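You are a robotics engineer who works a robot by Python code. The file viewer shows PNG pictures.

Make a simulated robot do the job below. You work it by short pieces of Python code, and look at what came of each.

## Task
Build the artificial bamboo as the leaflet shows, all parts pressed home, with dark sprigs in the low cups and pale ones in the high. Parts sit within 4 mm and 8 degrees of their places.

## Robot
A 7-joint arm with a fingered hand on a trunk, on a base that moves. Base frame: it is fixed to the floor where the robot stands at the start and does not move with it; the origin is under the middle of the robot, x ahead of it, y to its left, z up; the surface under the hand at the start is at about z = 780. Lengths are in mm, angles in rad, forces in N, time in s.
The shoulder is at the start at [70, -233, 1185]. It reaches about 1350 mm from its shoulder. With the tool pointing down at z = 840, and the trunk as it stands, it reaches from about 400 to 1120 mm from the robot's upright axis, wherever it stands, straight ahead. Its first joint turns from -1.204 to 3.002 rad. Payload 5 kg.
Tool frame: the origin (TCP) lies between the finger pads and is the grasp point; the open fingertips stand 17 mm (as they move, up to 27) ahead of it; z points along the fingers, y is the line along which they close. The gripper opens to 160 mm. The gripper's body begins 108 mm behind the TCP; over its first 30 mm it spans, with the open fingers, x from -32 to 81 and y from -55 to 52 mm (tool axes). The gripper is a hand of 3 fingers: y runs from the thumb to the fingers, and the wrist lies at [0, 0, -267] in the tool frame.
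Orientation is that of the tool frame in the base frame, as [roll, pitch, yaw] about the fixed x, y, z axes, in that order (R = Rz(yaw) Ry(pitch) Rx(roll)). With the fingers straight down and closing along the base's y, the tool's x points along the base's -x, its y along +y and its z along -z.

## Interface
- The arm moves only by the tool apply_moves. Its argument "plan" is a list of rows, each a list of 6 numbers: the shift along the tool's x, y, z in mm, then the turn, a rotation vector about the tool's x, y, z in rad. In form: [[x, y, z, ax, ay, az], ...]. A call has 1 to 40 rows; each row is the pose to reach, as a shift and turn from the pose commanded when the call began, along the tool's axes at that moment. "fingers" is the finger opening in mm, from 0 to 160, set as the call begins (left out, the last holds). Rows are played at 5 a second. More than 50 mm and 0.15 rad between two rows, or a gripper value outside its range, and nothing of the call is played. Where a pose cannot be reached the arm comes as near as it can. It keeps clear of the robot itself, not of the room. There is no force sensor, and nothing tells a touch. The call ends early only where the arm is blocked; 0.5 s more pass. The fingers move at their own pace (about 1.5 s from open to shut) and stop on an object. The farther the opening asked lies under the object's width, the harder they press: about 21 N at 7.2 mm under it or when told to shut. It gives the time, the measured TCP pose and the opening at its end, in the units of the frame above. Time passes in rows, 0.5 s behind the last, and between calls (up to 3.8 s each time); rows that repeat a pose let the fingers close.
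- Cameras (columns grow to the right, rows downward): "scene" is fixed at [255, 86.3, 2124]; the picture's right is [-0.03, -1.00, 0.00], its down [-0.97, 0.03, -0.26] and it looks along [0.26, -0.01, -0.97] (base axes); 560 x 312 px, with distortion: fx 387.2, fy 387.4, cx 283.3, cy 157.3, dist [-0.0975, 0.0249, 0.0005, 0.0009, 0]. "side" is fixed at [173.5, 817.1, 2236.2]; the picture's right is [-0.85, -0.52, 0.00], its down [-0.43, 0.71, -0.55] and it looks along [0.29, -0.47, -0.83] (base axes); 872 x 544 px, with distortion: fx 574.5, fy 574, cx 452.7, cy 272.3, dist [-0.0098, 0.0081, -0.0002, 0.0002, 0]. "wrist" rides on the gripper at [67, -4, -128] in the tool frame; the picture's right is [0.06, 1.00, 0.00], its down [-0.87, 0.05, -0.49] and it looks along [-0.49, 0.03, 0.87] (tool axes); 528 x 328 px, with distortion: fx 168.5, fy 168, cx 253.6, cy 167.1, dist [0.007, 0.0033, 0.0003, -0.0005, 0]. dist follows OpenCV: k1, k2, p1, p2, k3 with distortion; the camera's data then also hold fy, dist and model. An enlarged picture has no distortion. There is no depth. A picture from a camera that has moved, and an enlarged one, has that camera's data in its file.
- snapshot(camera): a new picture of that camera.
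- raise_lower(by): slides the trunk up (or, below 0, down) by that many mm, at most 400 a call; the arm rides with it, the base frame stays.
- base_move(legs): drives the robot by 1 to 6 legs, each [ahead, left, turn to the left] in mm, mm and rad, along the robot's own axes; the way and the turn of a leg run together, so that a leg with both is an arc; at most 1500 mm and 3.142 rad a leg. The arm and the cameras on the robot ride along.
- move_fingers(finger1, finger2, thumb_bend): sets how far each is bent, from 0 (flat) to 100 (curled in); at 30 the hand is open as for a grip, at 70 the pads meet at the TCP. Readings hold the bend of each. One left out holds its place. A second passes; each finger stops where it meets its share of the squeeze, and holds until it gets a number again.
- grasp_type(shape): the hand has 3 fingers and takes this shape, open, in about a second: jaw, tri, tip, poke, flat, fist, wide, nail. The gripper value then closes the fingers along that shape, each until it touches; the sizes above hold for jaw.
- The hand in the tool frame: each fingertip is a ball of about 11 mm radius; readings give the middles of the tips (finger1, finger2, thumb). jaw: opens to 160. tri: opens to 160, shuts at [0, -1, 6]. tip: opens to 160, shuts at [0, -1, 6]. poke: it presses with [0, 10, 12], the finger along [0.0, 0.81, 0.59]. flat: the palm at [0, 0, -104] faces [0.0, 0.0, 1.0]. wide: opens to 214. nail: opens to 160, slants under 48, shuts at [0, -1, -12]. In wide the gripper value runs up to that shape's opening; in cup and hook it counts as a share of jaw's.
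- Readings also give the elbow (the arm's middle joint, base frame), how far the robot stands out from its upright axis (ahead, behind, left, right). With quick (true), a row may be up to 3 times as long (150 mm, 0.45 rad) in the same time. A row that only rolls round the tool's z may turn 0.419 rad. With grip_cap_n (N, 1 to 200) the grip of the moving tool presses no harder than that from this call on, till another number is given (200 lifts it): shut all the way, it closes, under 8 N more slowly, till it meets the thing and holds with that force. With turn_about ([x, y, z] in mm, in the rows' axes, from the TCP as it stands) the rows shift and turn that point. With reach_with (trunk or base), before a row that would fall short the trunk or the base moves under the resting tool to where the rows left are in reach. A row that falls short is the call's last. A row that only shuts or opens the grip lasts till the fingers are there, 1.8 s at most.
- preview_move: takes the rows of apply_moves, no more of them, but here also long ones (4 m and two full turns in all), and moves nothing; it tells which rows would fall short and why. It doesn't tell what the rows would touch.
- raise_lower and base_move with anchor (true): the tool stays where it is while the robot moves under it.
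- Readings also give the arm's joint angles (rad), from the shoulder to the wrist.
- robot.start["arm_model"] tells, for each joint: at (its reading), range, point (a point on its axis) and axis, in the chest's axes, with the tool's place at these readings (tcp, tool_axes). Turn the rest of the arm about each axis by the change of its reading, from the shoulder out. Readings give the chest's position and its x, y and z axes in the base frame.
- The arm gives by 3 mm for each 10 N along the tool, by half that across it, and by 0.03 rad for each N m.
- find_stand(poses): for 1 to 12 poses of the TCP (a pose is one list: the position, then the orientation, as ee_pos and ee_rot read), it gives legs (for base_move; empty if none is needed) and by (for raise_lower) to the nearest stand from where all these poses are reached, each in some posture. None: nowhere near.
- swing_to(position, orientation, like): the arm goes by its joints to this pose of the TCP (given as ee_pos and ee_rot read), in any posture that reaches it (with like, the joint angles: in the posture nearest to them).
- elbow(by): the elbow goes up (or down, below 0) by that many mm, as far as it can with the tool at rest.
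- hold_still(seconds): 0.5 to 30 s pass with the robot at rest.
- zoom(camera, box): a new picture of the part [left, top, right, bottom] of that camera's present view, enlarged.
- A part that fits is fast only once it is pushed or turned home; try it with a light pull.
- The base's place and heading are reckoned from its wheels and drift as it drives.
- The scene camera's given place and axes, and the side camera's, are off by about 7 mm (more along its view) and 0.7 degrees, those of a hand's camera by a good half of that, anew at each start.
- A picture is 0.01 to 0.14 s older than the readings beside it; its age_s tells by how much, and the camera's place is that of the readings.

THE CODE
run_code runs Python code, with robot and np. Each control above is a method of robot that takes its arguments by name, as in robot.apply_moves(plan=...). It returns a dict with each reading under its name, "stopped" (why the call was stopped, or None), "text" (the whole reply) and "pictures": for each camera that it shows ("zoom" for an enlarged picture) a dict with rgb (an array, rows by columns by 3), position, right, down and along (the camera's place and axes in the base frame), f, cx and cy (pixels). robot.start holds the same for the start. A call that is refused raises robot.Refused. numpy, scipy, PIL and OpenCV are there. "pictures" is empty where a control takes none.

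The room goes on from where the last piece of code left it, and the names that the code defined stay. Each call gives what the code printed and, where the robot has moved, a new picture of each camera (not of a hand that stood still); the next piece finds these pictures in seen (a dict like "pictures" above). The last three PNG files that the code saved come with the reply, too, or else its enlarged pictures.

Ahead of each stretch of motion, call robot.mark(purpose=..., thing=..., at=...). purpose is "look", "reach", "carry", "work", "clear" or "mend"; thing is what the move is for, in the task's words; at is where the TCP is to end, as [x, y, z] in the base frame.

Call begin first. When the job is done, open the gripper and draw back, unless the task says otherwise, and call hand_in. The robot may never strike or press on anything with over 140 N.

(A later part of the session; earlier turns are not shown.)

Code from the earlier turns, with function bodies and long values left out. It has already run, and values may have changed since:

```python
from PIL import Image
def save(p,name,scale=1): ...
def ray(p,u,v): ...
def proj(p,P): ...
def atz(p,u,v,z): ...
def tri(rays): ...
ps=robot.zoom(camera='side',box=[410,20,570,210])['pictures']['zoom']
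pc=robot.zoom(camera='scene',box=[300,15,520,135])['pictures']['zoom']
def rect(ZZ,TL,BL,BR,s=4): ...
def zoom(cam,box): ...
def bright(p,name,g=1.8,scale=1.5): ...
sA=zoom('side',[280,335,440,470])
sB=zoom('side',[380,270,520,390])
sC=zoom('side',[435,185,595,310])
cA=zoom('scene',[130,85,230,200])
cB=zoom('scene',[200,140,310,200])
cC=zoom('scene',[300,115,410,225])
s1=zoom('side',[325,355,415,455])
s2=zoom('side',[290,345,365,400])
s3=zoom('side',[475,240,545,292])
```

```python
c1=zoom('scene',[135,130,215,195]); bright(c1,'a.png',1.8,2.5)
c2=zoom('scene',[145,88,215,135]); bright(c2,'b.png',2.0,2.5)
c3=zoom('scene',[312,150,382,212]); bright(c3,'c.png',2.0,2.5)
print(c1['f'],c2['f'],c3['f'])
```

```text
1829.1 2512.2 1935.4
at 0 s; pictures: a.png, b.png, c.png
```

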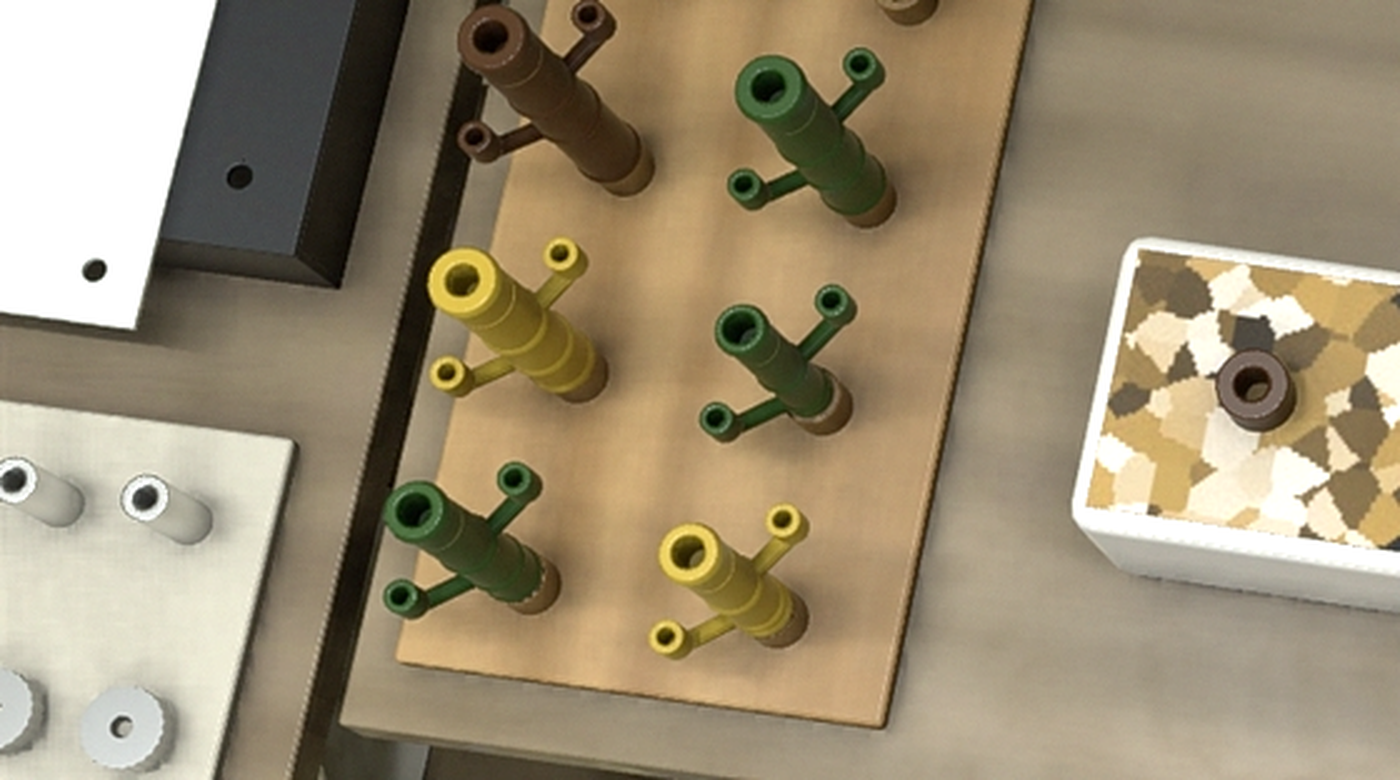

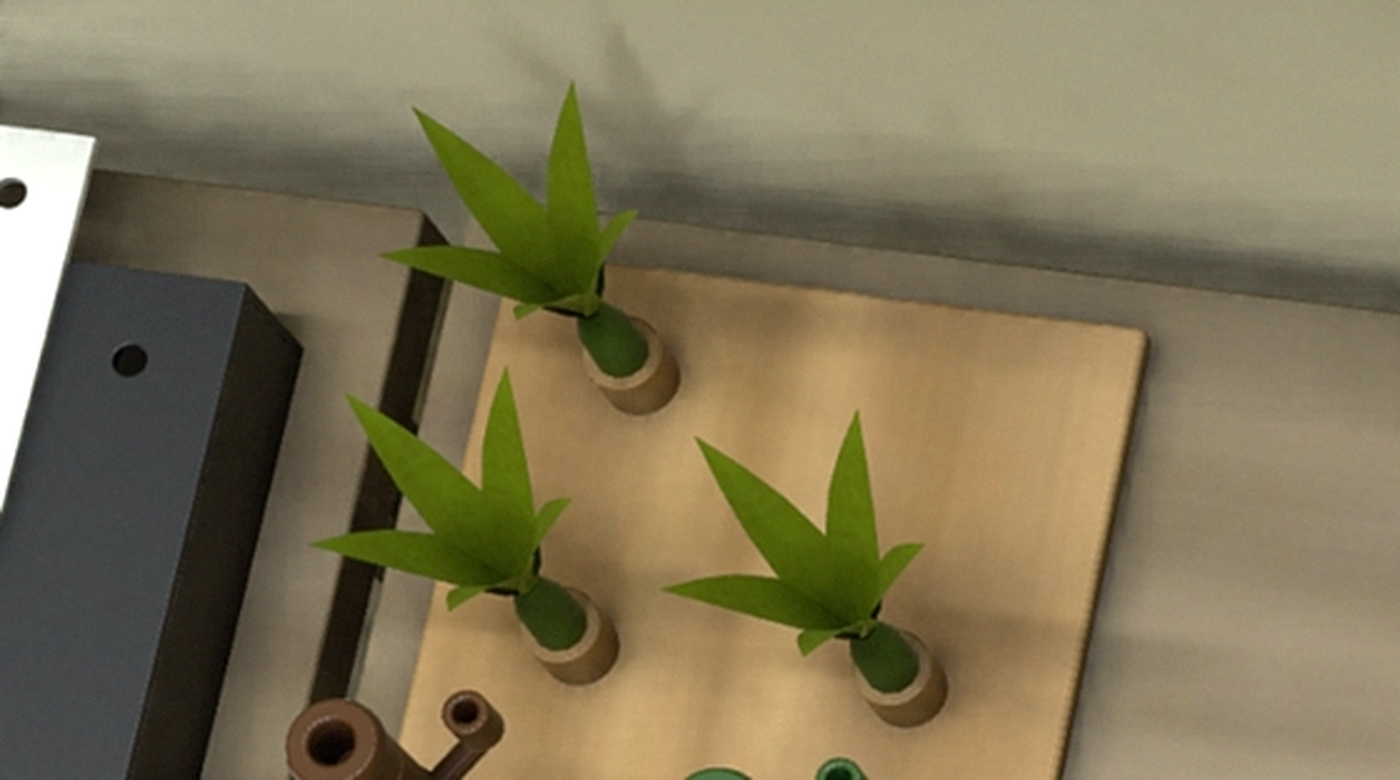

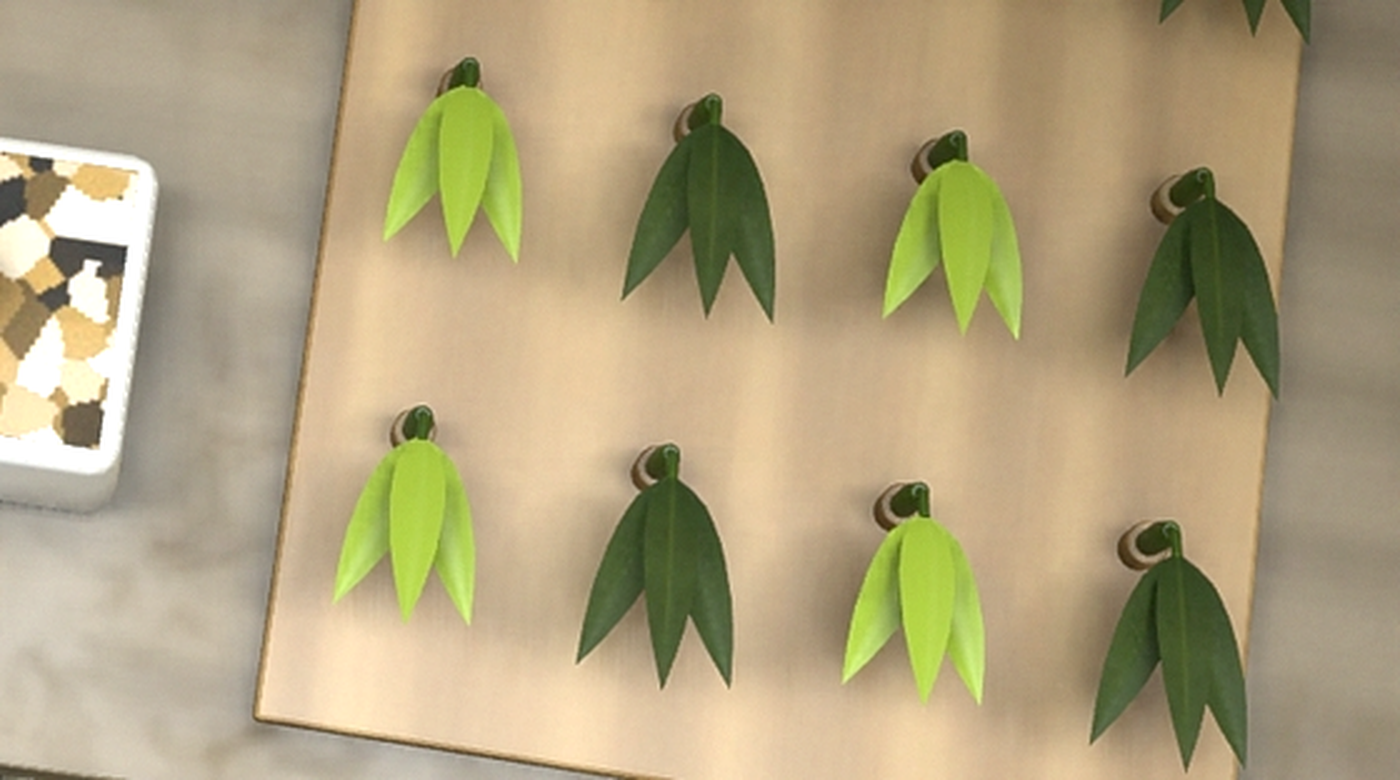

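```python
def nrm(p,uv,s):
    u=(uv[0]+.5)/s-.5; v=(uv[1]+.5)/s-.5
    return np.array([(u-p['cx'])/p['f'],(v-p['cy'])/p['f']])
OB={}  # name -> list of (camera record, uv native)
def add(name,p,uv,s=1): OB.setdefault(name,[]).append((p,((uv[0]+.5)/s-.5,(uv[1]+.5)/s-.5)))
for p in (s1,s2,s3,sA,sB,sC,ps): p['cam']='side'
for p in (c1,c2,c3,cA,cB,cC,pc): p['cam']='scene'
M={'B1t':((420,324),(490,36)),'B1h':((437,275),(589,15)),'B1l':((444,467),(475,136)),
'G1t':((624,153),(768,88)),'G1h':((636,108),(860,64)),'G1l':((645,294),(744,185)),
'Y1t':((594,500),(461,280)),'Y1h':((608,446),(561,253)),'Y1l':((617,640),(447,373)),
'G3t':((794,323),(739,329)),'G3h':((803,274),(831,300)),'G3l':((812,462),(714,418)),
'G2t':((764,658),(413,510)),'G2h':((774,600),(514,478)),'G2l':((783,799),(400,596)),
'Y2t':((960,465),(687,551)),'Y2h':((965,413),(783,519)),'Y2l':((974,605),(665,636)),
'bdL1':((1136,549),(885,724))}
for k,(a,b) in M.items(): add(k,s1,a,1.6); add(k,c1,b,2.5)
for k,(a,b) in {'PB':((444,560),(234,254)),'PG':((645,363),(607,307)),'PY':((834,177),(986,362)),
  'pl1':((297,599),(126,126)),'pl2':((442,720),(77,370)),'pl3':((973,182),(1112,520)),'pl4':((829,77),(1147,270))}.items(): add(k,sB,a,1.5); add(k,cB,b,2.2)
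for k,(A,B) in {'s21':([(393,459),(490,355),(519,338)],[(385,241),(455,258),(517,264)]),
 's22':([(645,258),(753,141),(781,126)],[(622,300),(706,319),(773,323)]),
 's31':([(817,769),(919,664),(943,642)],[(333,603),(405,624),(470,626)]),
 's32':([(1068,558),(1184,441),(1205,420)],[(577,664),(662,689),(730,688)])}.items():
    for i in range(3): add(f'{k}_{i}',s3,A[i],1.5); add(f'{k}_{i}',c3,B[i],2.5)
for k,(A,B) in {'cA':([(135,304),(241,133),(436,150),(456,329),(267,427)],[(381,256),(413,106),(572,81),(637,211),(516,319)]),
 'cB':([(393,542),(497,367),(695,383),(717,569),(528,670)],[(310,544),(346,393),(506,366),(570,499),(449,610)]),
 'cC':([(727,228),(827,59),(1022,74),(1048,254),(864,350)],[(664,590),(696,436),(857,410),(924,545),(804,656)])}.items():
    for i in range(5): add(f'{k}_{i}',s2,A[i],1.5); add(f'{k}_{i}',c2,B[i],2.5)
for k,(a,b) in {'bdR1':((174,411),(418,45)),'bdR2':((698,799),(344,572)),'bdR3':((1053,437),(823,647)),'bdR4':((541,90),(873,108))}.items(): add(k,sC,a,1.5); add(k,cC,b,2.2)
for k,(a,b) in {'bdL2':((773,764),(439,596)),'bdL3':((514,61),(778,140))}.items(): add(k,sA,a,1.5); add(k,cA,b,2.2)
for k,(a,b) in {'lfTL':((244,226),(45,35)),'lfBL':((319,530),(19,243)),'lfBR':((602,281),(390,289))}.items(): add(k,ps,a); add(k,pc,b)
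np.set_printoptions(precision=2,suppress=True,linewidth=150)
for k,o in OB.items():
    P,e=tri([ray(p,*uv) for p,uv in o]); print(k,P,round(e[0],2))
h1=zoom('side',[540,40,640,150]); bright(h1,'a.png',3,1.5)
h2=zoom('scene',[440,95,560,175]); bright(h2,'b.png',3,2.2)
w0=zoom('wrist',[200,0,528,220]); bright(w0,'c.png',1.5,2.5)
print({k:v for k,v in w0.items() if k!='rgb'})
```

```text
B1t [691.98 502.78 883.77] 6.1
B1h [706.26 482.48 859.25] 6.36
B1l [678.41 522.41 833.66] 6.19
G1t [678.18 426.31 870.77] 6.29
G1h [692.56 405.93 847.2 ] 6.32
G1l [664.29 445.65 821.62] 6.17
Y1t [625.52 514.16 863.21] 6.0
Y1h [639.82 493.61 838.89] 6.04
Y1l [611.3  533.53 813.77] 5.99
G3t [611.92 437.64 850.05] 6.01
G3h [626.12 417.25 826.87] 5.9
G3l [597.76 457.32 801.74] 5.8
G2t [559.03 525.37 859.59] 5.82
G2h [573.23 505.02 835.51] 5.82
G2l [545.06 545.18 809.2 ] 5.73
Y2t [545.61 448.91 853.65] 5.59
Y2h [559.85 428.48 829.07] 5.74
Y2l [531.65 468.62 803.64] 5.75
bdL1 [512.65 415.7  751.53] 5.55
PB [592.56 290.74 842.11] 6.17
PG [570.87 176.32 844.66] 5.7
PY [549.37  61.35 846.02] 5.6
pl1 [639.44 327.91 822.91] 5.48
pl2 [561.41 341.58 825.01] 5.95
pl3 [502.42  24.56 830.55] 5.73
pl4 [580.74  10.11 829.2 ] 5.68
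s21_0 [559.36 -57.43 823.26] 5.42
s21_1 [549.01 -73.64 845.45] 5.53
s21_2 [551.61 -93.17 824.83] 5.75
s22_0 [ 539.89 -121.12  826.29] 5.45
s22_1 [ 528.72 -139.4   850.77] 5.53
s22_2 [ 532.02 -161.91  826.83] 5.52
s31_0 [458.93 -37.11 824.95] 5.25
s31_1 [449.23 -53.86 846.5 ] 5.09
s31_2 [451.53 -73.62 825.6 ] 5.43
s32_0 [ 439.98 -101.56  826.99] 5.32
s32_1 [ 428.91 -119.94  851.56] 5.01
s32_2 [ 431.81 -141.93  828.49] 5.19
cA_0 [821.15 504.18 876.21] 22.22
cA_1 [820.25 481.04 920.03] 8.12
cA_2 [823.68 455.96 885.56] 7.44
cA_3 [829.49 462.6  811.7 ] 4.16
cA_4 [827.92 494.32 805.59] 15.25
cB_0 [754.9  515.29 877.97] 22.06
cB_1 [756.73 491.84 919.59] 7.92
cB_2 [758.6  467.2  885.38] 7.91
cB_3 [760.69 474.79 811.78] 4.42
cB_4 [758.56 506.08 805.99] 15.32
cC_0 [742.28 439.93 877.92] 22.29
cC_1 [743.69 418.92 921.98] 7.71
cC_2 [744.72 392.26 888.64] 8.07
cC_3 [746.45 395.56 813.48] 4.5
cC_4 [744.96 426.47 806.42] 15.39
bdR1 [755.68 -80.84 762.01] 6.12
bdR2 [437.34 -18.59 766.05] 5.91
bdR3 [ 385.18 -286.73  766.13] 5.22
bdR4 [ 703.44 -351.13  764.6 ] 4.21
bdL2 [538.51 564.81 751.58] 6.28
bdL3 [832.41 361.37 753.35] 6.81
lfTL [ 745.42   -5.14 1406.68] 4.85
lfBL [ 674.32    3.03 1105.74] 5.62
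lfBR [ 600.7  -417.37 1111.16] 4.84
{'position': array([ 453.2, -465.1, 1268.1]), 'right': array([-0.06,  1.  ,  0.  ]), 'down': array([0.87, 0.05, 0.49]), 'along': array([ 0.49,  0.03, -0.87]), 'f': 252.9, 'cx': 126.9, 'cy': 248.9, 'age_s': 0.04}
at 0 s; pictures: a.png, b.png, c.png
```

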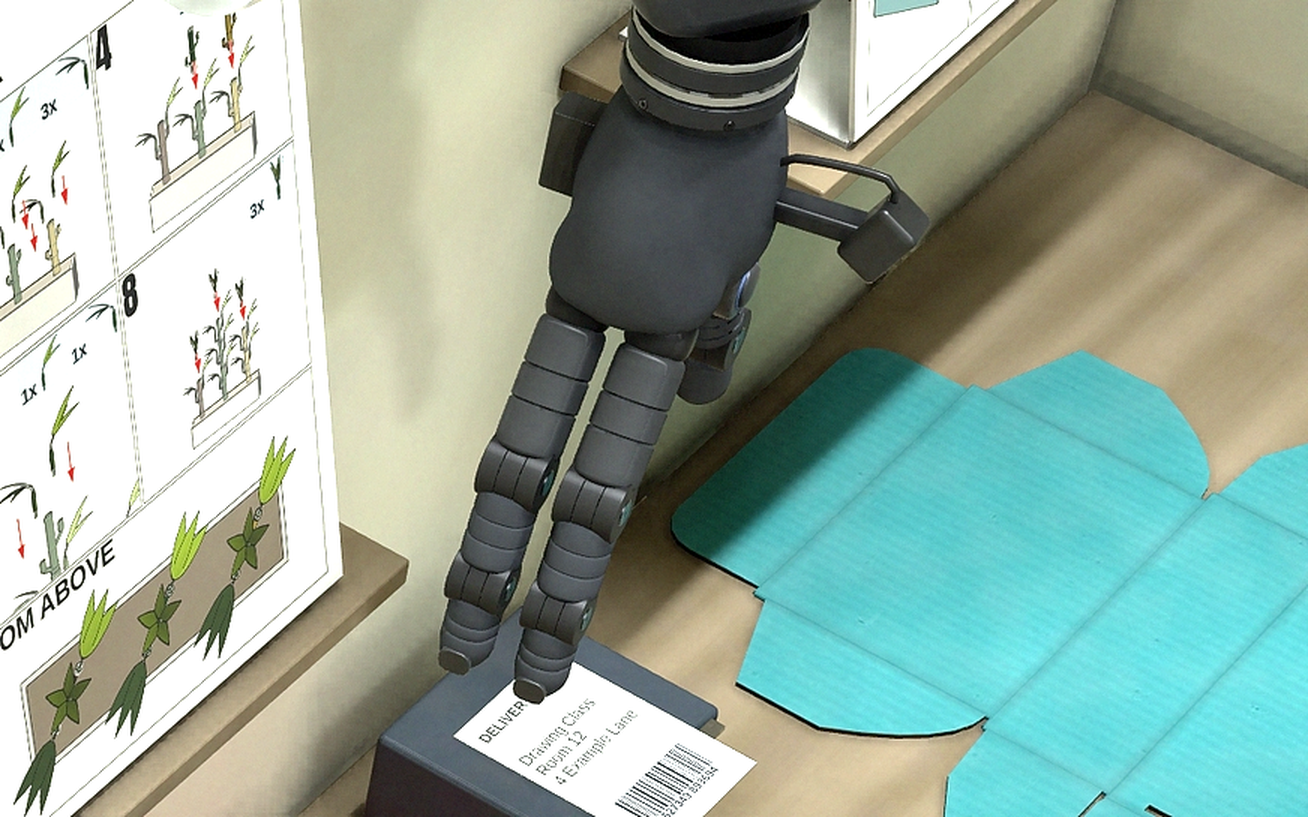

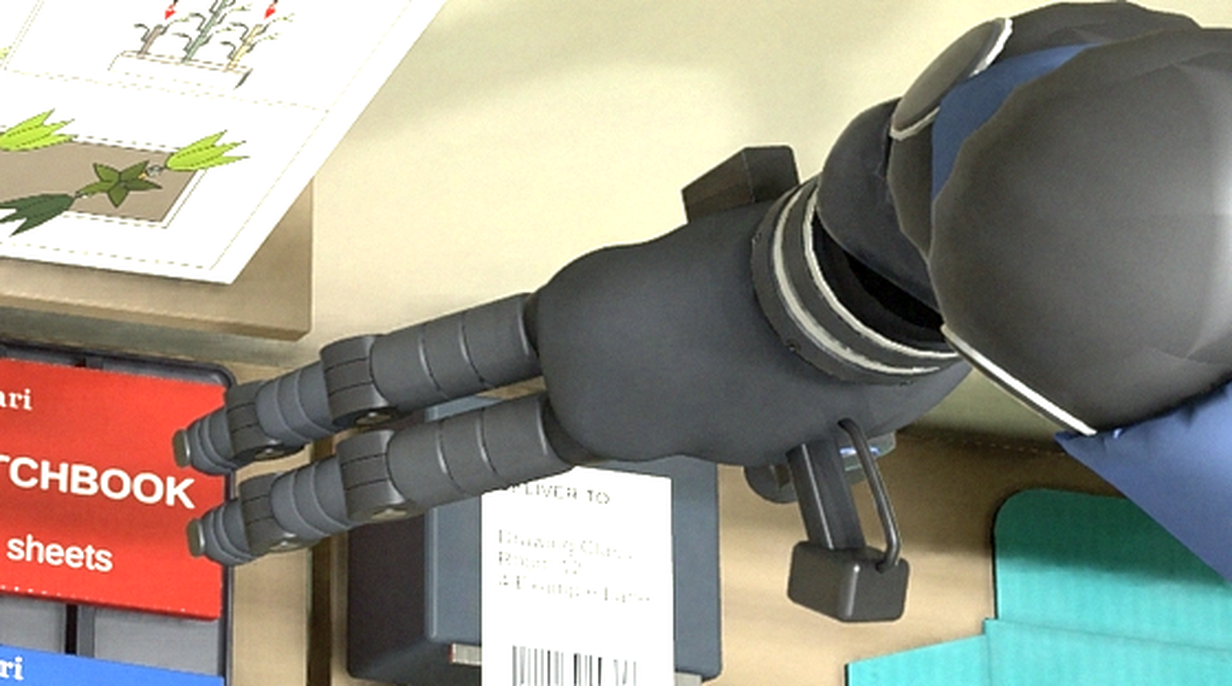

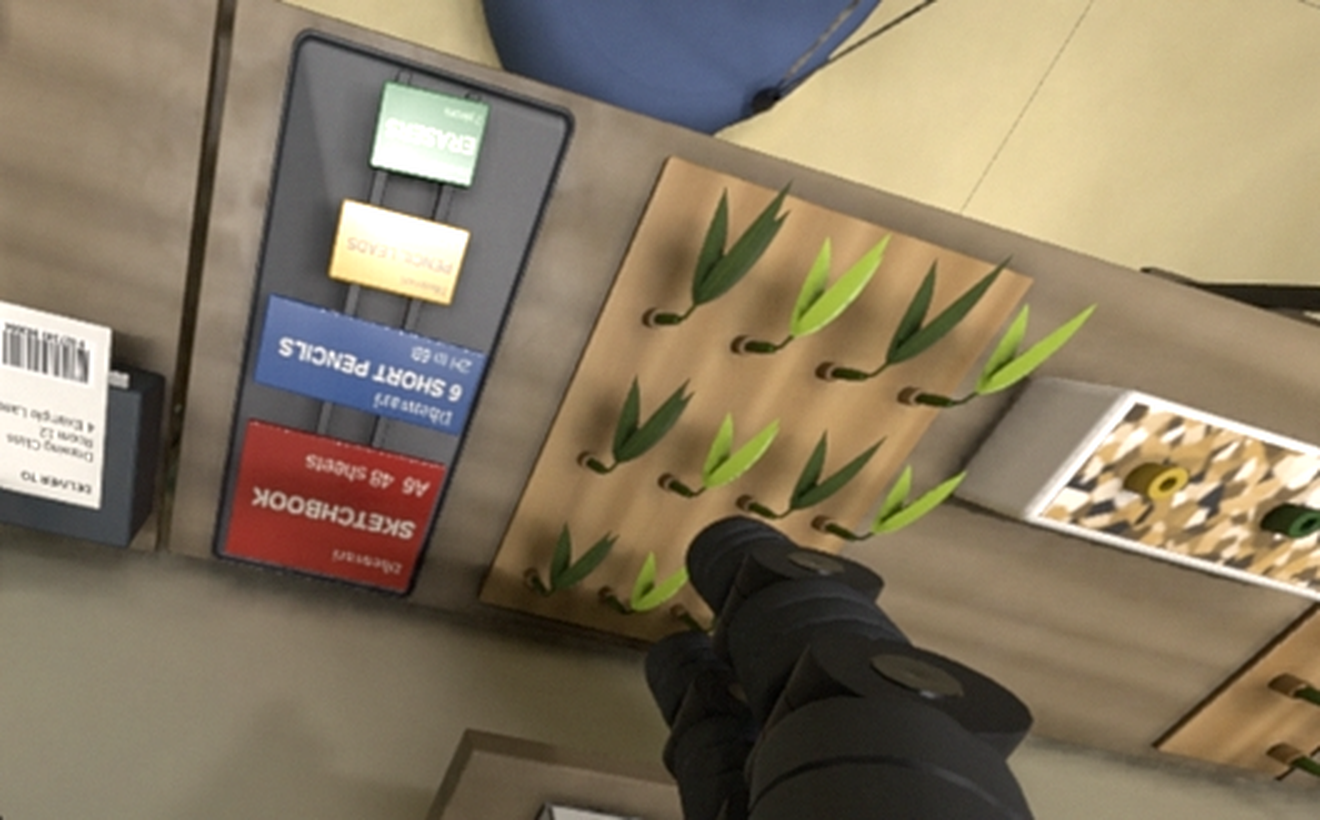

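```python
for k,(A,B) in {'cA':([(135,304),(241,133),(436,150),(456,329),(267,427)],[(381,256),(413,106),(572,81),(637,211),(516,319)]),
 'cB':([(393,542),(497,367),(695,383),(717,569),(528,670)],[(310,544),(346,393),(506,366),(570,499),(449,610)]),
 'cC':([(727,228),(827,59),(1022,74),(1048,254),(864,350)],[(664,590),(696,436),(857,410),(924,545),(804,656)])}.items():
    for i in range(5):
        OB.pop(f'{k}_{i}'); add(f'{k}_{i}',s2,A[i],1.5); add(f'{k}_{i}',c2,B[(i+1)%5],2.5)
        print(k,i,*tri([ray(p,*uv) for p,uv in OB[f'{k}_{i}']]))
w1=zoom('wrist',[420,85,528,160]); bright(w1,'a.png',1.2,2.5)
w2=zoom('wrist',[335,35,465,125]); bright(w2,'b.png',1.5,2.5)
w3=zoom('wrist',[215,5,345,175]); bright(w3,'c.png',1.3,2.5)
np.set_printoptions(precision=4)
print({k:v for k,v in w1.items() if k!='rgb'}); print(robot.start['ee_pos'],robot.start['ee_rot'])
```

```text
cA 0 [846.75 500.58 859.26] [6.68785523686148, 6.687855236861755]
cA 1 [851.21 465.78 860.51] [6.942838324789213, 6.942838324789086]
cA 2 [819.88 450.38 860.5 ] [6.760320156323108, 6.76032015632294]
cA 3 [795.23 475.41 860.83] [6.5760397908455985, 6.576039790845225]
cA 4 [812.43 506.25 858.13] [6.917509095647087, 6.917509095646926]
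cB 0 [779.97 511.75 859.39] [6.612809167181938, 6.6128091671821165]
cB 1 [784.66 477.21 860.5 ] [6.670747911149476, 6.670747911149191]
cB 2 [753.13 461.86 861.41] [6.546588335085205, 6.546588335085085]
cB 3 [729.03 486.87 860.49] [6.470133888894453, 6.470133888894688]
cB 4 [745.71 517.83 858.98] [6.574383279500369, 6.5743832795000925]
cC 0 [766.84 435.55 860.82] [6.508534751289387, 6.50853475128934]
cC 1 [771.16 400.79 862.3 ] [6.609888912591899, 6.609888912591659]
cC 2 [739.47 385.36 863.19] [6.594634724470632, 6.59463472447078]
cC 3 [715.45 410.45 861.92] [6.344171781532491, 6.344171781532553]
cC 4 [732.27 441.29 860.23] [6.614640658374837, 6.614640658374982]
{'position': array([ 453.2, -465.1, 1268.1]), 'right': array([-0.061 ,  0.9981,  0.0007]), 'down': array([0.869 , 0.0528, 0.4919]), 'along': array([ 0.4909,  0.0306, -0.8707]), 'f': 743.2, 'cx': -650.6, 'cy': 359.2, 'age_s': 0.04}
[520.4, -460.7, 1140.3] [-3.141, -0.002, 3.141]
at 0 s; pictures: a.png, b.png, c.png
```

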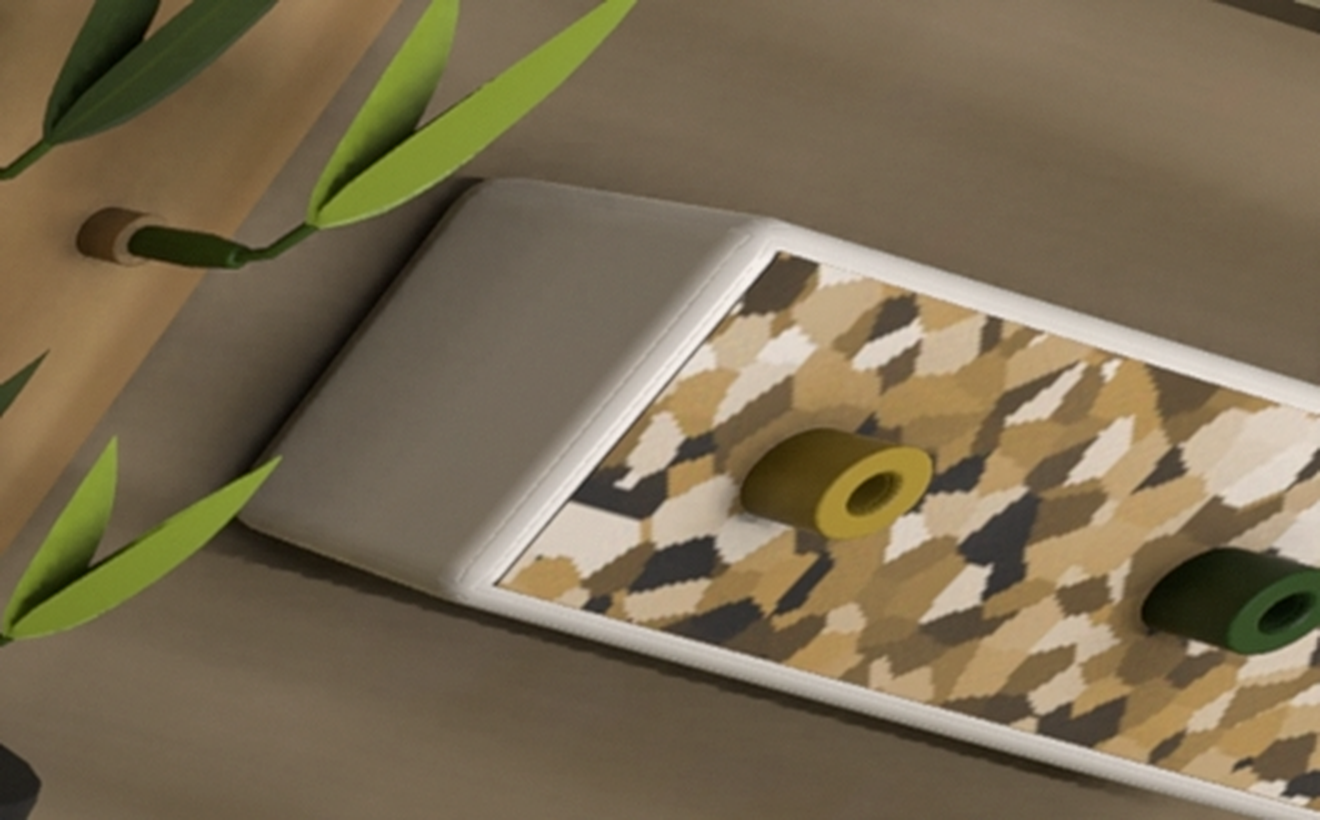

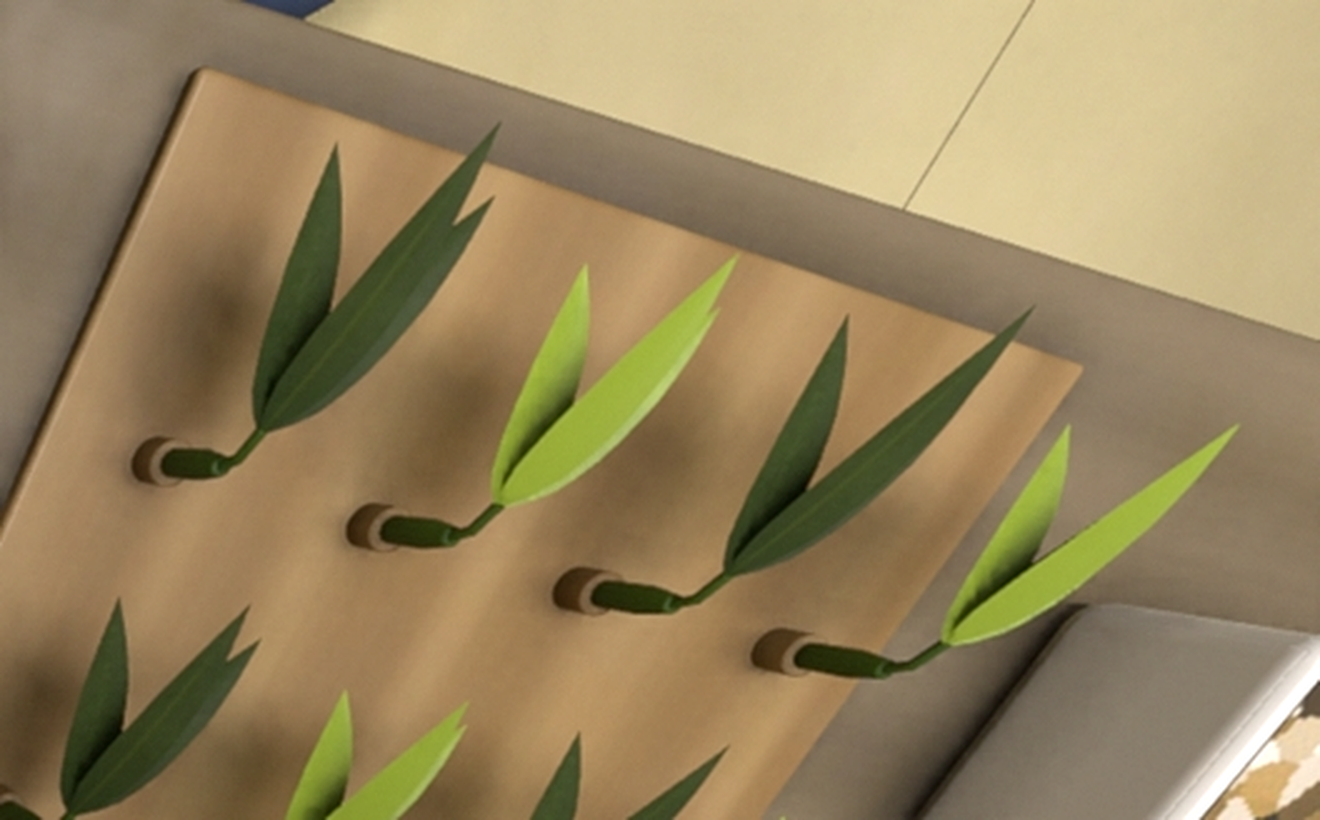

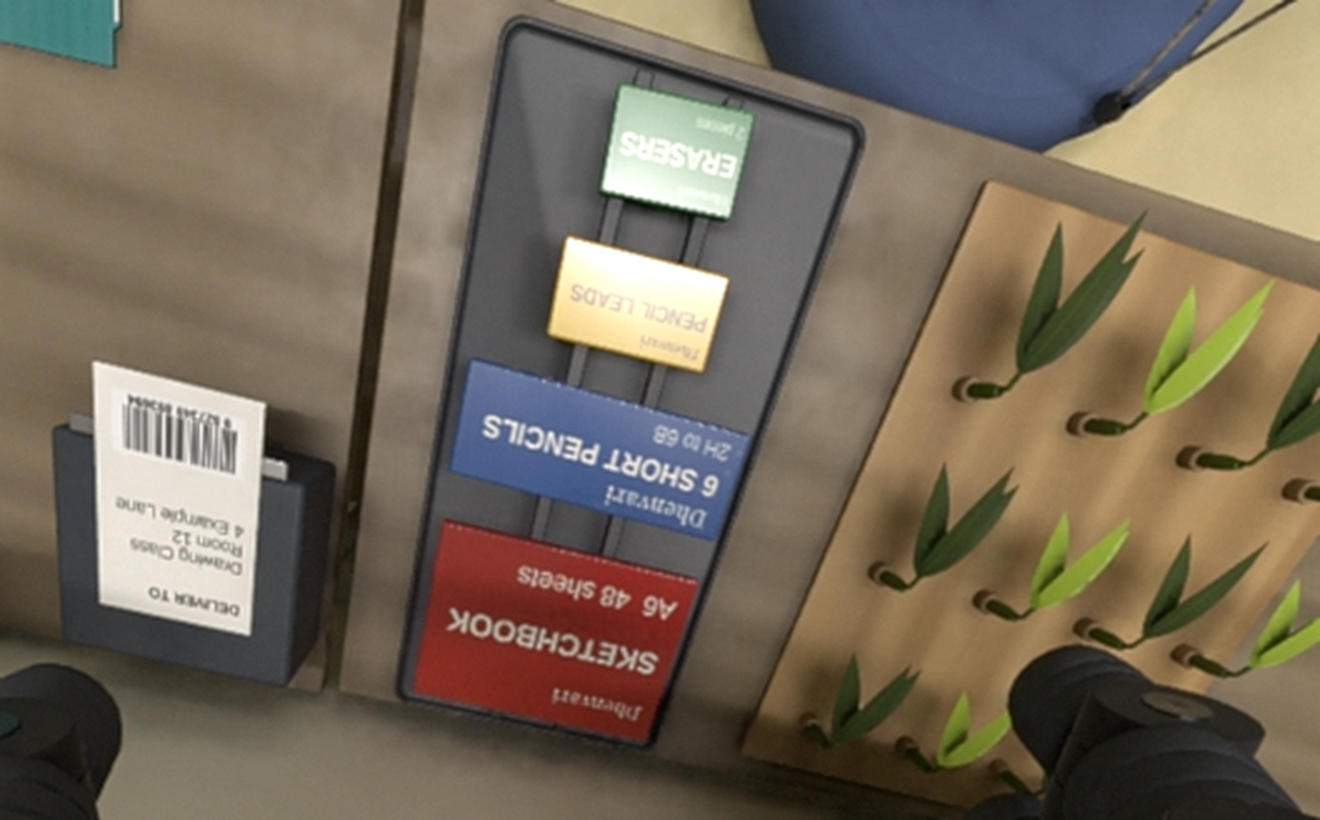

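```python
from scipy.spatial.transform import Rotation as Rot
from scipy.optimize import least_squares
for p in (w0,w1,w2,w3): p['cam']='wrist'
for k,uv in {'PY':(874,492),'PG':(1287,611),'pl3':(778,252),'pl4':(495,585),'s21_2':(115,436),'s21_1':(282,456)}.items(): add(k,w1,uv,2.5)
for k,uv in {'bdR2':(1083,368),'bdR3':(203,68),'s31_2':(1068,423),'s31_1':(1240,423),'s32_2':(847,315),'s32_1':(1034,306),'s22_2':(578,732),'s22_1':(728,746)}.items(): add(k,w2,uv,2.5)
for k,(a,b,c) in {'yb1':((1004,156),(1045,475),(704,373)),'yb2':((1094,56),(1191,490),(547,333)),'yb3':((1164,95),(1190,566),(567,237)),'yb4':((1075,197),(1043,552),(728,277)),'rb':((795,90),(996,294),(698,580))}.items():
    add(k,sC,a,1.5); add(k,cC,b,2.2); add(k,w3,c,2.5)
CAL={'side':np.zeros(6),'scene':np.zeros(6),'wrist':np.zeros(6)}
def orth(R):
    U,_,Vt=np.linalg.svd(R); return U@Vt
def fix(p,cal=None):
    d=(cal or CAL)[p['cam']]
    R=orth(np.array([p['right'],p['down'],p['along']],float).T)
    q=dict(p); q['position']=np.array(p['position'])+R@d[:3]
    R2=R@Rot.from_rotvec(d[3:]).as_matrix()
    q['right'],q['down'],q['along']=R2.T
    return q
LEVEL=[['PB','PG','PY'],['pl1','pl2','pl3','pl4'],['bdL1','bdL2','bdL3','bdR1','bdR2','bdR3','bdR4'],
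 [f'c{a}_{i}' for a in 'ABC' for i in range(5)],['s21_1','s31_1'],['s22_1','s32_1'],['yb1','yb2','yb3','yb4']]
LSIG=[.2,.4,1.0,.4,.4,.4,.5]
PT={}
KNOWN={}
def bundle(verbose=True):
    global CAL
    names=[k for k in OB if len(OB[k])>=2 or k in KNOWN]
    P0=np.array([PT[k] if k in PT else (KNOWN[k][0] if k in KNOWN else tri([ray(fix(p),*uv) for p,uv in OB[k]])[0]) for k in names])
    idx={k:i for i,k in enumerate(names)}
    pics={}
    for k in names:
        for p,uv in OB[k]: pics.setdefault(id(p),[p,[],[],[]]); e=pics[id(p)]; e[1].append(idx[k]); e[2].append(uv); e[3].append(k)
    groups=sorted({e[0].get('grp',0) for e in pics.values() if e[0]['cam']=='wrist'})
    gi={g:i for i,g in enumerate(groups)}; n0=18+6*len(groups)
    def res(x,det=False):
        cal={'side':x[0:6],'scene':x[6:12],'wrist':x[12:18]}; P=x[n0:].reshape(-1,3); r=[]; D=[]
        for p,ii,uv,ks in pics.values():
            c=cal
            if p['cam']=='wrist':
                j=18+6*gi[p.get('grp',0)]; c={'wrist':cal['wrist']+x[j:j+6]}
            q=fix(p,c); dist=np.linalg.norm(P[ii]-q['position'],axis=1)[:,None]
            e=(proj(q,P[ii])-np.array(uv))/p['f']*dist
            r.append((e/0.35).ravel())
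            if det: D+=[(k,p['cam'],np.round(a,2)) for k,a in zip(ks,e) if np.linalg.norm(a)>0.7]
        for c,s in (('side',1),('scene',1),('wrist',.55)):
            r.append(cal[c]/(s*np.array([4,4,7,.007,.007,.007])))
        for g in groups: j=18+6*gi[g]; r.append(x[j:j+6]/np.array([.3,.3,.3,.0015,.0015,.0015]))
        for g,s in zip(LEVEL,LSIG):
            z=P[[idx[k] for k in g if k in idx],2]; r.append((z-z.mean())/s)
        for k,(Q,s) in KNOWN.items(): r.append((P[idx[k]]-Q)/s)
        if det: return D
        return np.concatenate(r)
    x0=np.concatenate([CAL['side'],CAL['scene'],CAL['wrist'],np.zeros(6*len(groups)),P0.ravel()])
    s=least_squares(res,x0,loss='soft_l1',f_scale=2,x_scale='jac')
    x=s.x; CAL={'side':x[0:6],'scene':x[6:12],'wrist':x[12:18]}
    for k in names: PT[k]=x[n0:].reshape(-1,3)[idx[k]]
    C=np.linalg.inv(s.jac.T@s.jac); sd=np.sqrt(np.diag(C))
    if verbose:
        print('cost',s.cost,'n',len(s.fun)-len(x)); print(CAL); print('sd PG',sd[n0+3*idx['PG']:][:3],'sd wrist',sd[12:18]); print(res(x,True)); print('pose dev',x[18:n0].reshape(-1,6))
bundle()
np.set_printoptions(precision=2)
for k,v in PT.items(): print(k,v)
```

```text
cost 79.37229262603967 n 142
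{'side': array([ 1.7364, -1.4947,  5.2245, -0.0077, -0.002 , -0.0002]), 'scene': array([-3.728 , -2.0777,  0.1955,  0.0018, -0.017 ,  0.0014]), 'wrist': array([-0.1579, -0.4556, -0.8555, -0.0038, -0.0007, -0.0001])}
sd PG [2.7958 2.8386 3.9569] sd wrist [2.0978 2.025  3.2623 0.0028 0.0024 0.0025]
[('bdR4', 'side', array([-1.14, -0.41])), ('yb1', 'side', array([-0.17, -0.79])), ('yb3', 'side', array([-0.1 ,  1.53])), ('rb', 'side', array([1.59, 0.04])), ('bdR4', 'scene', array([0.08, 2.21])), ('yb2', 'scene', array([0.5, 0.9])), ('yb4', 'scene', array([ 0.27, -1.15])), ('yb2', 'wrist', array([0.04, 1.02]))]
pose dev [[-0.0029 -0.0084 -0.0052 -0.0005 -0.0001 -0.    ]]
B1t [680.22 518.14 917.96]
B1h [694.11 498.62 893.98]
B1l [666.63 537.76 870.27]
G1t [667.2  443.69 903.64]
G1h [681.17 424.08 880.65]
G1l [653.31 463.07 856.88]
Y1t [615.39 529.37 898.22]
Y1h [629.31 509.6  874.44]
Y1l [601.22 548.7  851.2 ]
G3t [602.53 454.88 883.73]
G3h [616.36 435.26 861.11]
G3l [588.43 474.57 837.8 ]
G2t [550.6  540.25 894.77]
G2h [564.44 520.68 871.22]
G2l [536.71 560.01 846.87]
Y2t [537.92 465.75 887.18]
Y2h [551.79 446.1  863.17]
Y2l [524.05 485.47 839.6 ]
bdL1 [505.41 434.4  789.5 ]
PB [584.47 311.43 872.55]
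PG [563.62 199.44 872.6 ]
PY [543.01  86.81 872.47]
pl1 [629.51 348.14 856.18]
pl2 [553.93 361.27 856.45]
pl3 [497.63  50.78 856.25]
pl4 [573.41  37.28 856.28]
s21_0 [553.13 -29.   848.85]
s21_1 [543.22 -45.04 870.68]
s21_2 [545.78 -63.89 850.25]
s22_0 [534.31 -91.44 850.82]
s22_1 [ 523.73 -109.97  873.84]
s22_2 [ 526.74 -131.3   851.03]
s31_0 [455.12  -9.58 849.97]
s31_1 [445.67 -26.24 870.77]
s31_2 [447.9  -45.31 850.22]
s32_0 [436.78 -72.81 850.92]
s32_1 [426.16 -91.26 874.16]
s32_2 [ 429.07 -112.52  851.46]
bdR1 [743.99 -49.97 791.25]
bdR2 [434.06   9.03 791.92]
bdR3 [ 383.38 -252.67  790.8 ]
bdR4 [ 692.97 -313.39  791.08]
bdL2 [530.16 579.7  791.63]
bdL3 [816.66 381.95 790.77]
lfTL [ 738.08   13.08 1414.61]
lfBL [ 666.68   25.85 1122.32]
lfBR [ 595.28 -386.29 1123.22]
cA_0 [830.51 516.41 895.08]
cA_1 [835.26 482.52 895.16]
cA_2 [804.75 467.45 895.07]
cA_3 [780.88 491.84 895.21]
cA_4 [796.74 521.86 894.86]
cB_0 [765.58 527.22 895.09]
cB_1 [770.47 493.58 895.15]
cB_2 [740.05 478.57 895.22]
cB_3 [716.31 502.93 895.14]
cB_4 [732.11 533.09 895.01]
cC_0 [753.21 452.92 895.02]
cC_1 [757.86 419.   895.15]
cC_2 [727.24 403.89 895.2 ]
cC_3 [703.47 428.36 895.07]
cC_4 [719.37 458.47 894.91]
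yb1 [ 471.6  -378.51  812.11]
yb2 [ 459.8  -457.86  812.89]
yb3 [ 419.35 -451.46  812.93]
yb4 [ 430.45 -373.18  811.34]
rb [ 576.2  -364.43  810.46]
at 0 s; pictures: none, as the robot has not moved
```

```python
def zoom(cam,box,grp=None):
    p=robot.zoom(camera=cam,box=[float(b) for b in box])['pictures']['zoom']; p['cam']=cam
    if cam=='wrist': p['grp']=GRP if grp is None else grp
    return p
GRP=0
o1=zoom('side',[400,0,620,230]); bright(o1,'a.png',2,1.5)
o2=zoom('scene',[280,0,530,150]); bright(o2,'b.png',2,2.3)
```

```text
at 0 s; pictures: a.png, b.png
```

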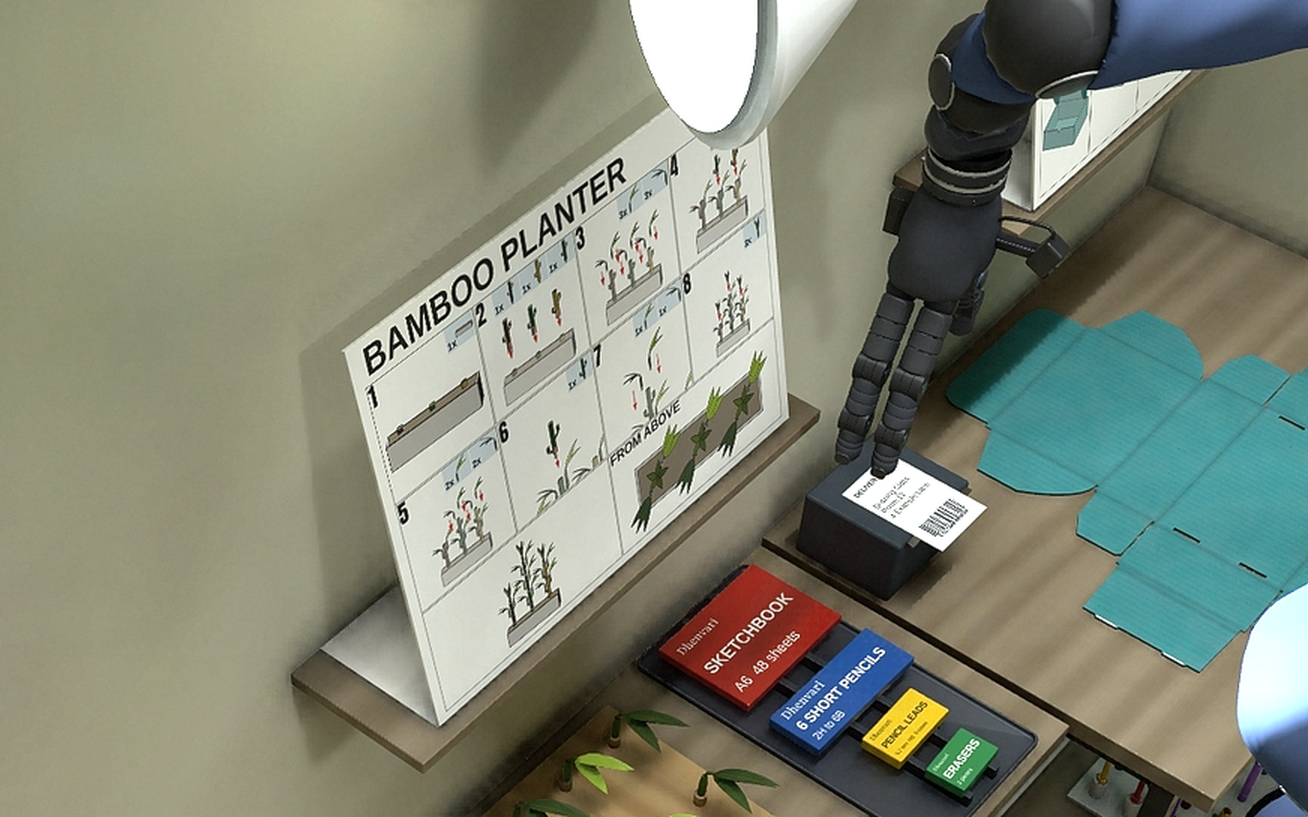

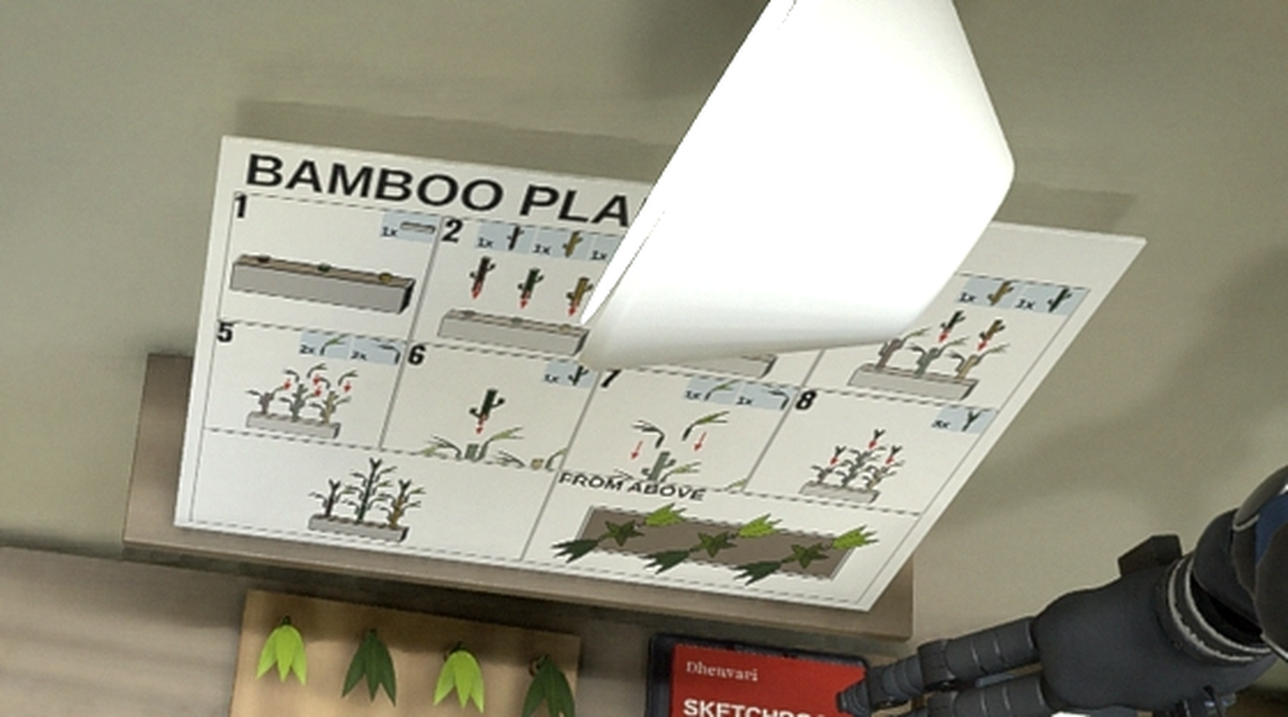

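```python
def R_(p,uv,s=1): return ray(fix(p),(uv[0]+.5)/s-.5,(uv[1]+.5)/s-.5)
def T2(*obs): return tri([R_(*o) for o in obs])
def AZ(p,uv,s,z):
    o,d=R_(p,uv,s); return o+d*(z-o[2])/d[2]
print(T2((o1,(422,760),1.5),(o2,(122,541),2.3)),T2((o1,(291,676),1.5),(o2,(148,353),2.3)),T2((o1,(820,409),1.5),(o2,(912,637),2.3)))
for a in [(722,148),(760,120),(778,40),(800,70),(855,5),(650,80)]:
    print(a,[ (b,)+tuple(np.round(T2((o1,a,1.5),(o2,b,2.3))[0]))+(round(T2((o1,a,1.5),(o2,b,2.3))[1][0]),) for b in [(580,350),(650,190),(770,5)]])
# stem top (neck) of the front-row sprigs
for nm,a,b,c in [('31',(620,577),(421,415),(892,668)),('32',(848,354),(668,454),(676,602))]:
    print(nm,'stem top',T2((s3,a,1.5),(c3,b,2.5),(w2,c,2.5)))
for nm,a,c in [('31',(606,657),(806,656)),('32',(831,434),(606,595))]:
    print(nm,'holder top',T2((s3,a,1.5),(w2,c,2.5)))
print('leaf base',T2((s3,(663,577),1.5),(c3,(420,440),2.5),(w2,(947,644),2.5)),T2((s3,(893,353),1.5),(c3,(671,480),2.5),(w2,(729,573),2.5)))
q=zoom('side',[498,270,535,294]); bright(q,'a.png',2.2,1.5); print(q['f'])
q2=zoom('wrist',[395,75,465,118]); bright(q2,'b.png',1.8,2.5); print(q2['f'])
```

```text
(array([ 657.81,   59.54, 1126.49]), [1.7757525640017244, 1.7757525640014646]) (array([ 784.51,   37.88, 1119.91]), [0.27160506011560864, 0.271605060115755]) (array([ 578.7 , -409.04, 1124.01]), [0.5888659751191604, 0.5888659751190414])
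(722, 148) [((580, 350), np.float64(555.0), np.float64(-94.0), np.float64(1552.0), 2), ((650, 190), np.float64(589.0), np.float64(-122.0), np.float64(1548.0), 25), ((770, 5), np.float64(620.0), np.float64(-152.0), np.float64(1555.0), 58)]
(760, 120) [((580, 350), np.float64(534.0), np.float64(-83.0), np.float64(1586.0), 1), ((650, 190), np.float64(565.0), np.float64(-108.0), np.float64(1584.0), 27), ((770, 5), np.float64(593.0), np.float64(-135.0), np.float64(1592.0), 57)]
(778, 40) [((580, 350), np.float64(516.0), np.float64(-67.0), np.float64(1639.0), 8), ((650, 190), np.float64(546.0), np.float64(-92.0), np.float64(1634.0), 16), ((770, 5), np.float64(576.0), np.float64(-123.0), np.float64(1636.0), 43)]
(800, 70) [((580, 350), np.float64(511.0), np.float64(-69.0), np.float64(1630.0), 1), ((650, 190), np.float64(539.0), np.float64(-91.0), np.float64(1629.0), 25), ((770, 5), np.float64(565.0), np.float64(-117.0), np.float64(1636.0), 52)]
(855, 5) [((580, 350), np.float64(483.0), np.float64(-52.0), np.float64(1683.0), 2), ((650, 190), np.float64(507.0), np.float64(-71.0), np.float64(1683.0), 23), ((770, 5), np.float64(530.0), np.float64(-95.0), np.float64(1689.0), 47)]
(650, 80) [((580, 350), np.float64(574.0), np.float64(-88.0), np.float64(1573.0), 28), ((650, 190), np.float64(617.0), np.float64(-126.0), np.float64(1554.0), 2), ((770, 5), np.float64(664.0), np.float64(-174.0), np.float64(1541.0), 30)]
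31 stem top (array([508.52, -37.88, 832.02]), [0.5529944356734324, 0.32165129019050703, 0.5071813586833415])
32 stem top (array([ 495.76, -104.27,  831.12]), [0.7488518681742758, 0.563186856846545, 0.6329955451393988])
31 holder top (array([509.63, -37.96, 804.4 ]), [0.21450699223934697, 0.2145069922394976])
32 holder top (array([ 496.91, -103.95,  804.96]), [0.23907594679574262, 0.23907594679570696])
leaf base (array([499.96, -36.23, 841.57]), [0.23564429285951177, 0.3069389277849802, 0.13650246238794583]) (array([ 486.75, -102.62,  841.23]), [0.30257000803912737, 0.13602055278880704, 0.2873598689377183])
8820.2
1281.8
at 0 s; pictures: a.png, b.png
```

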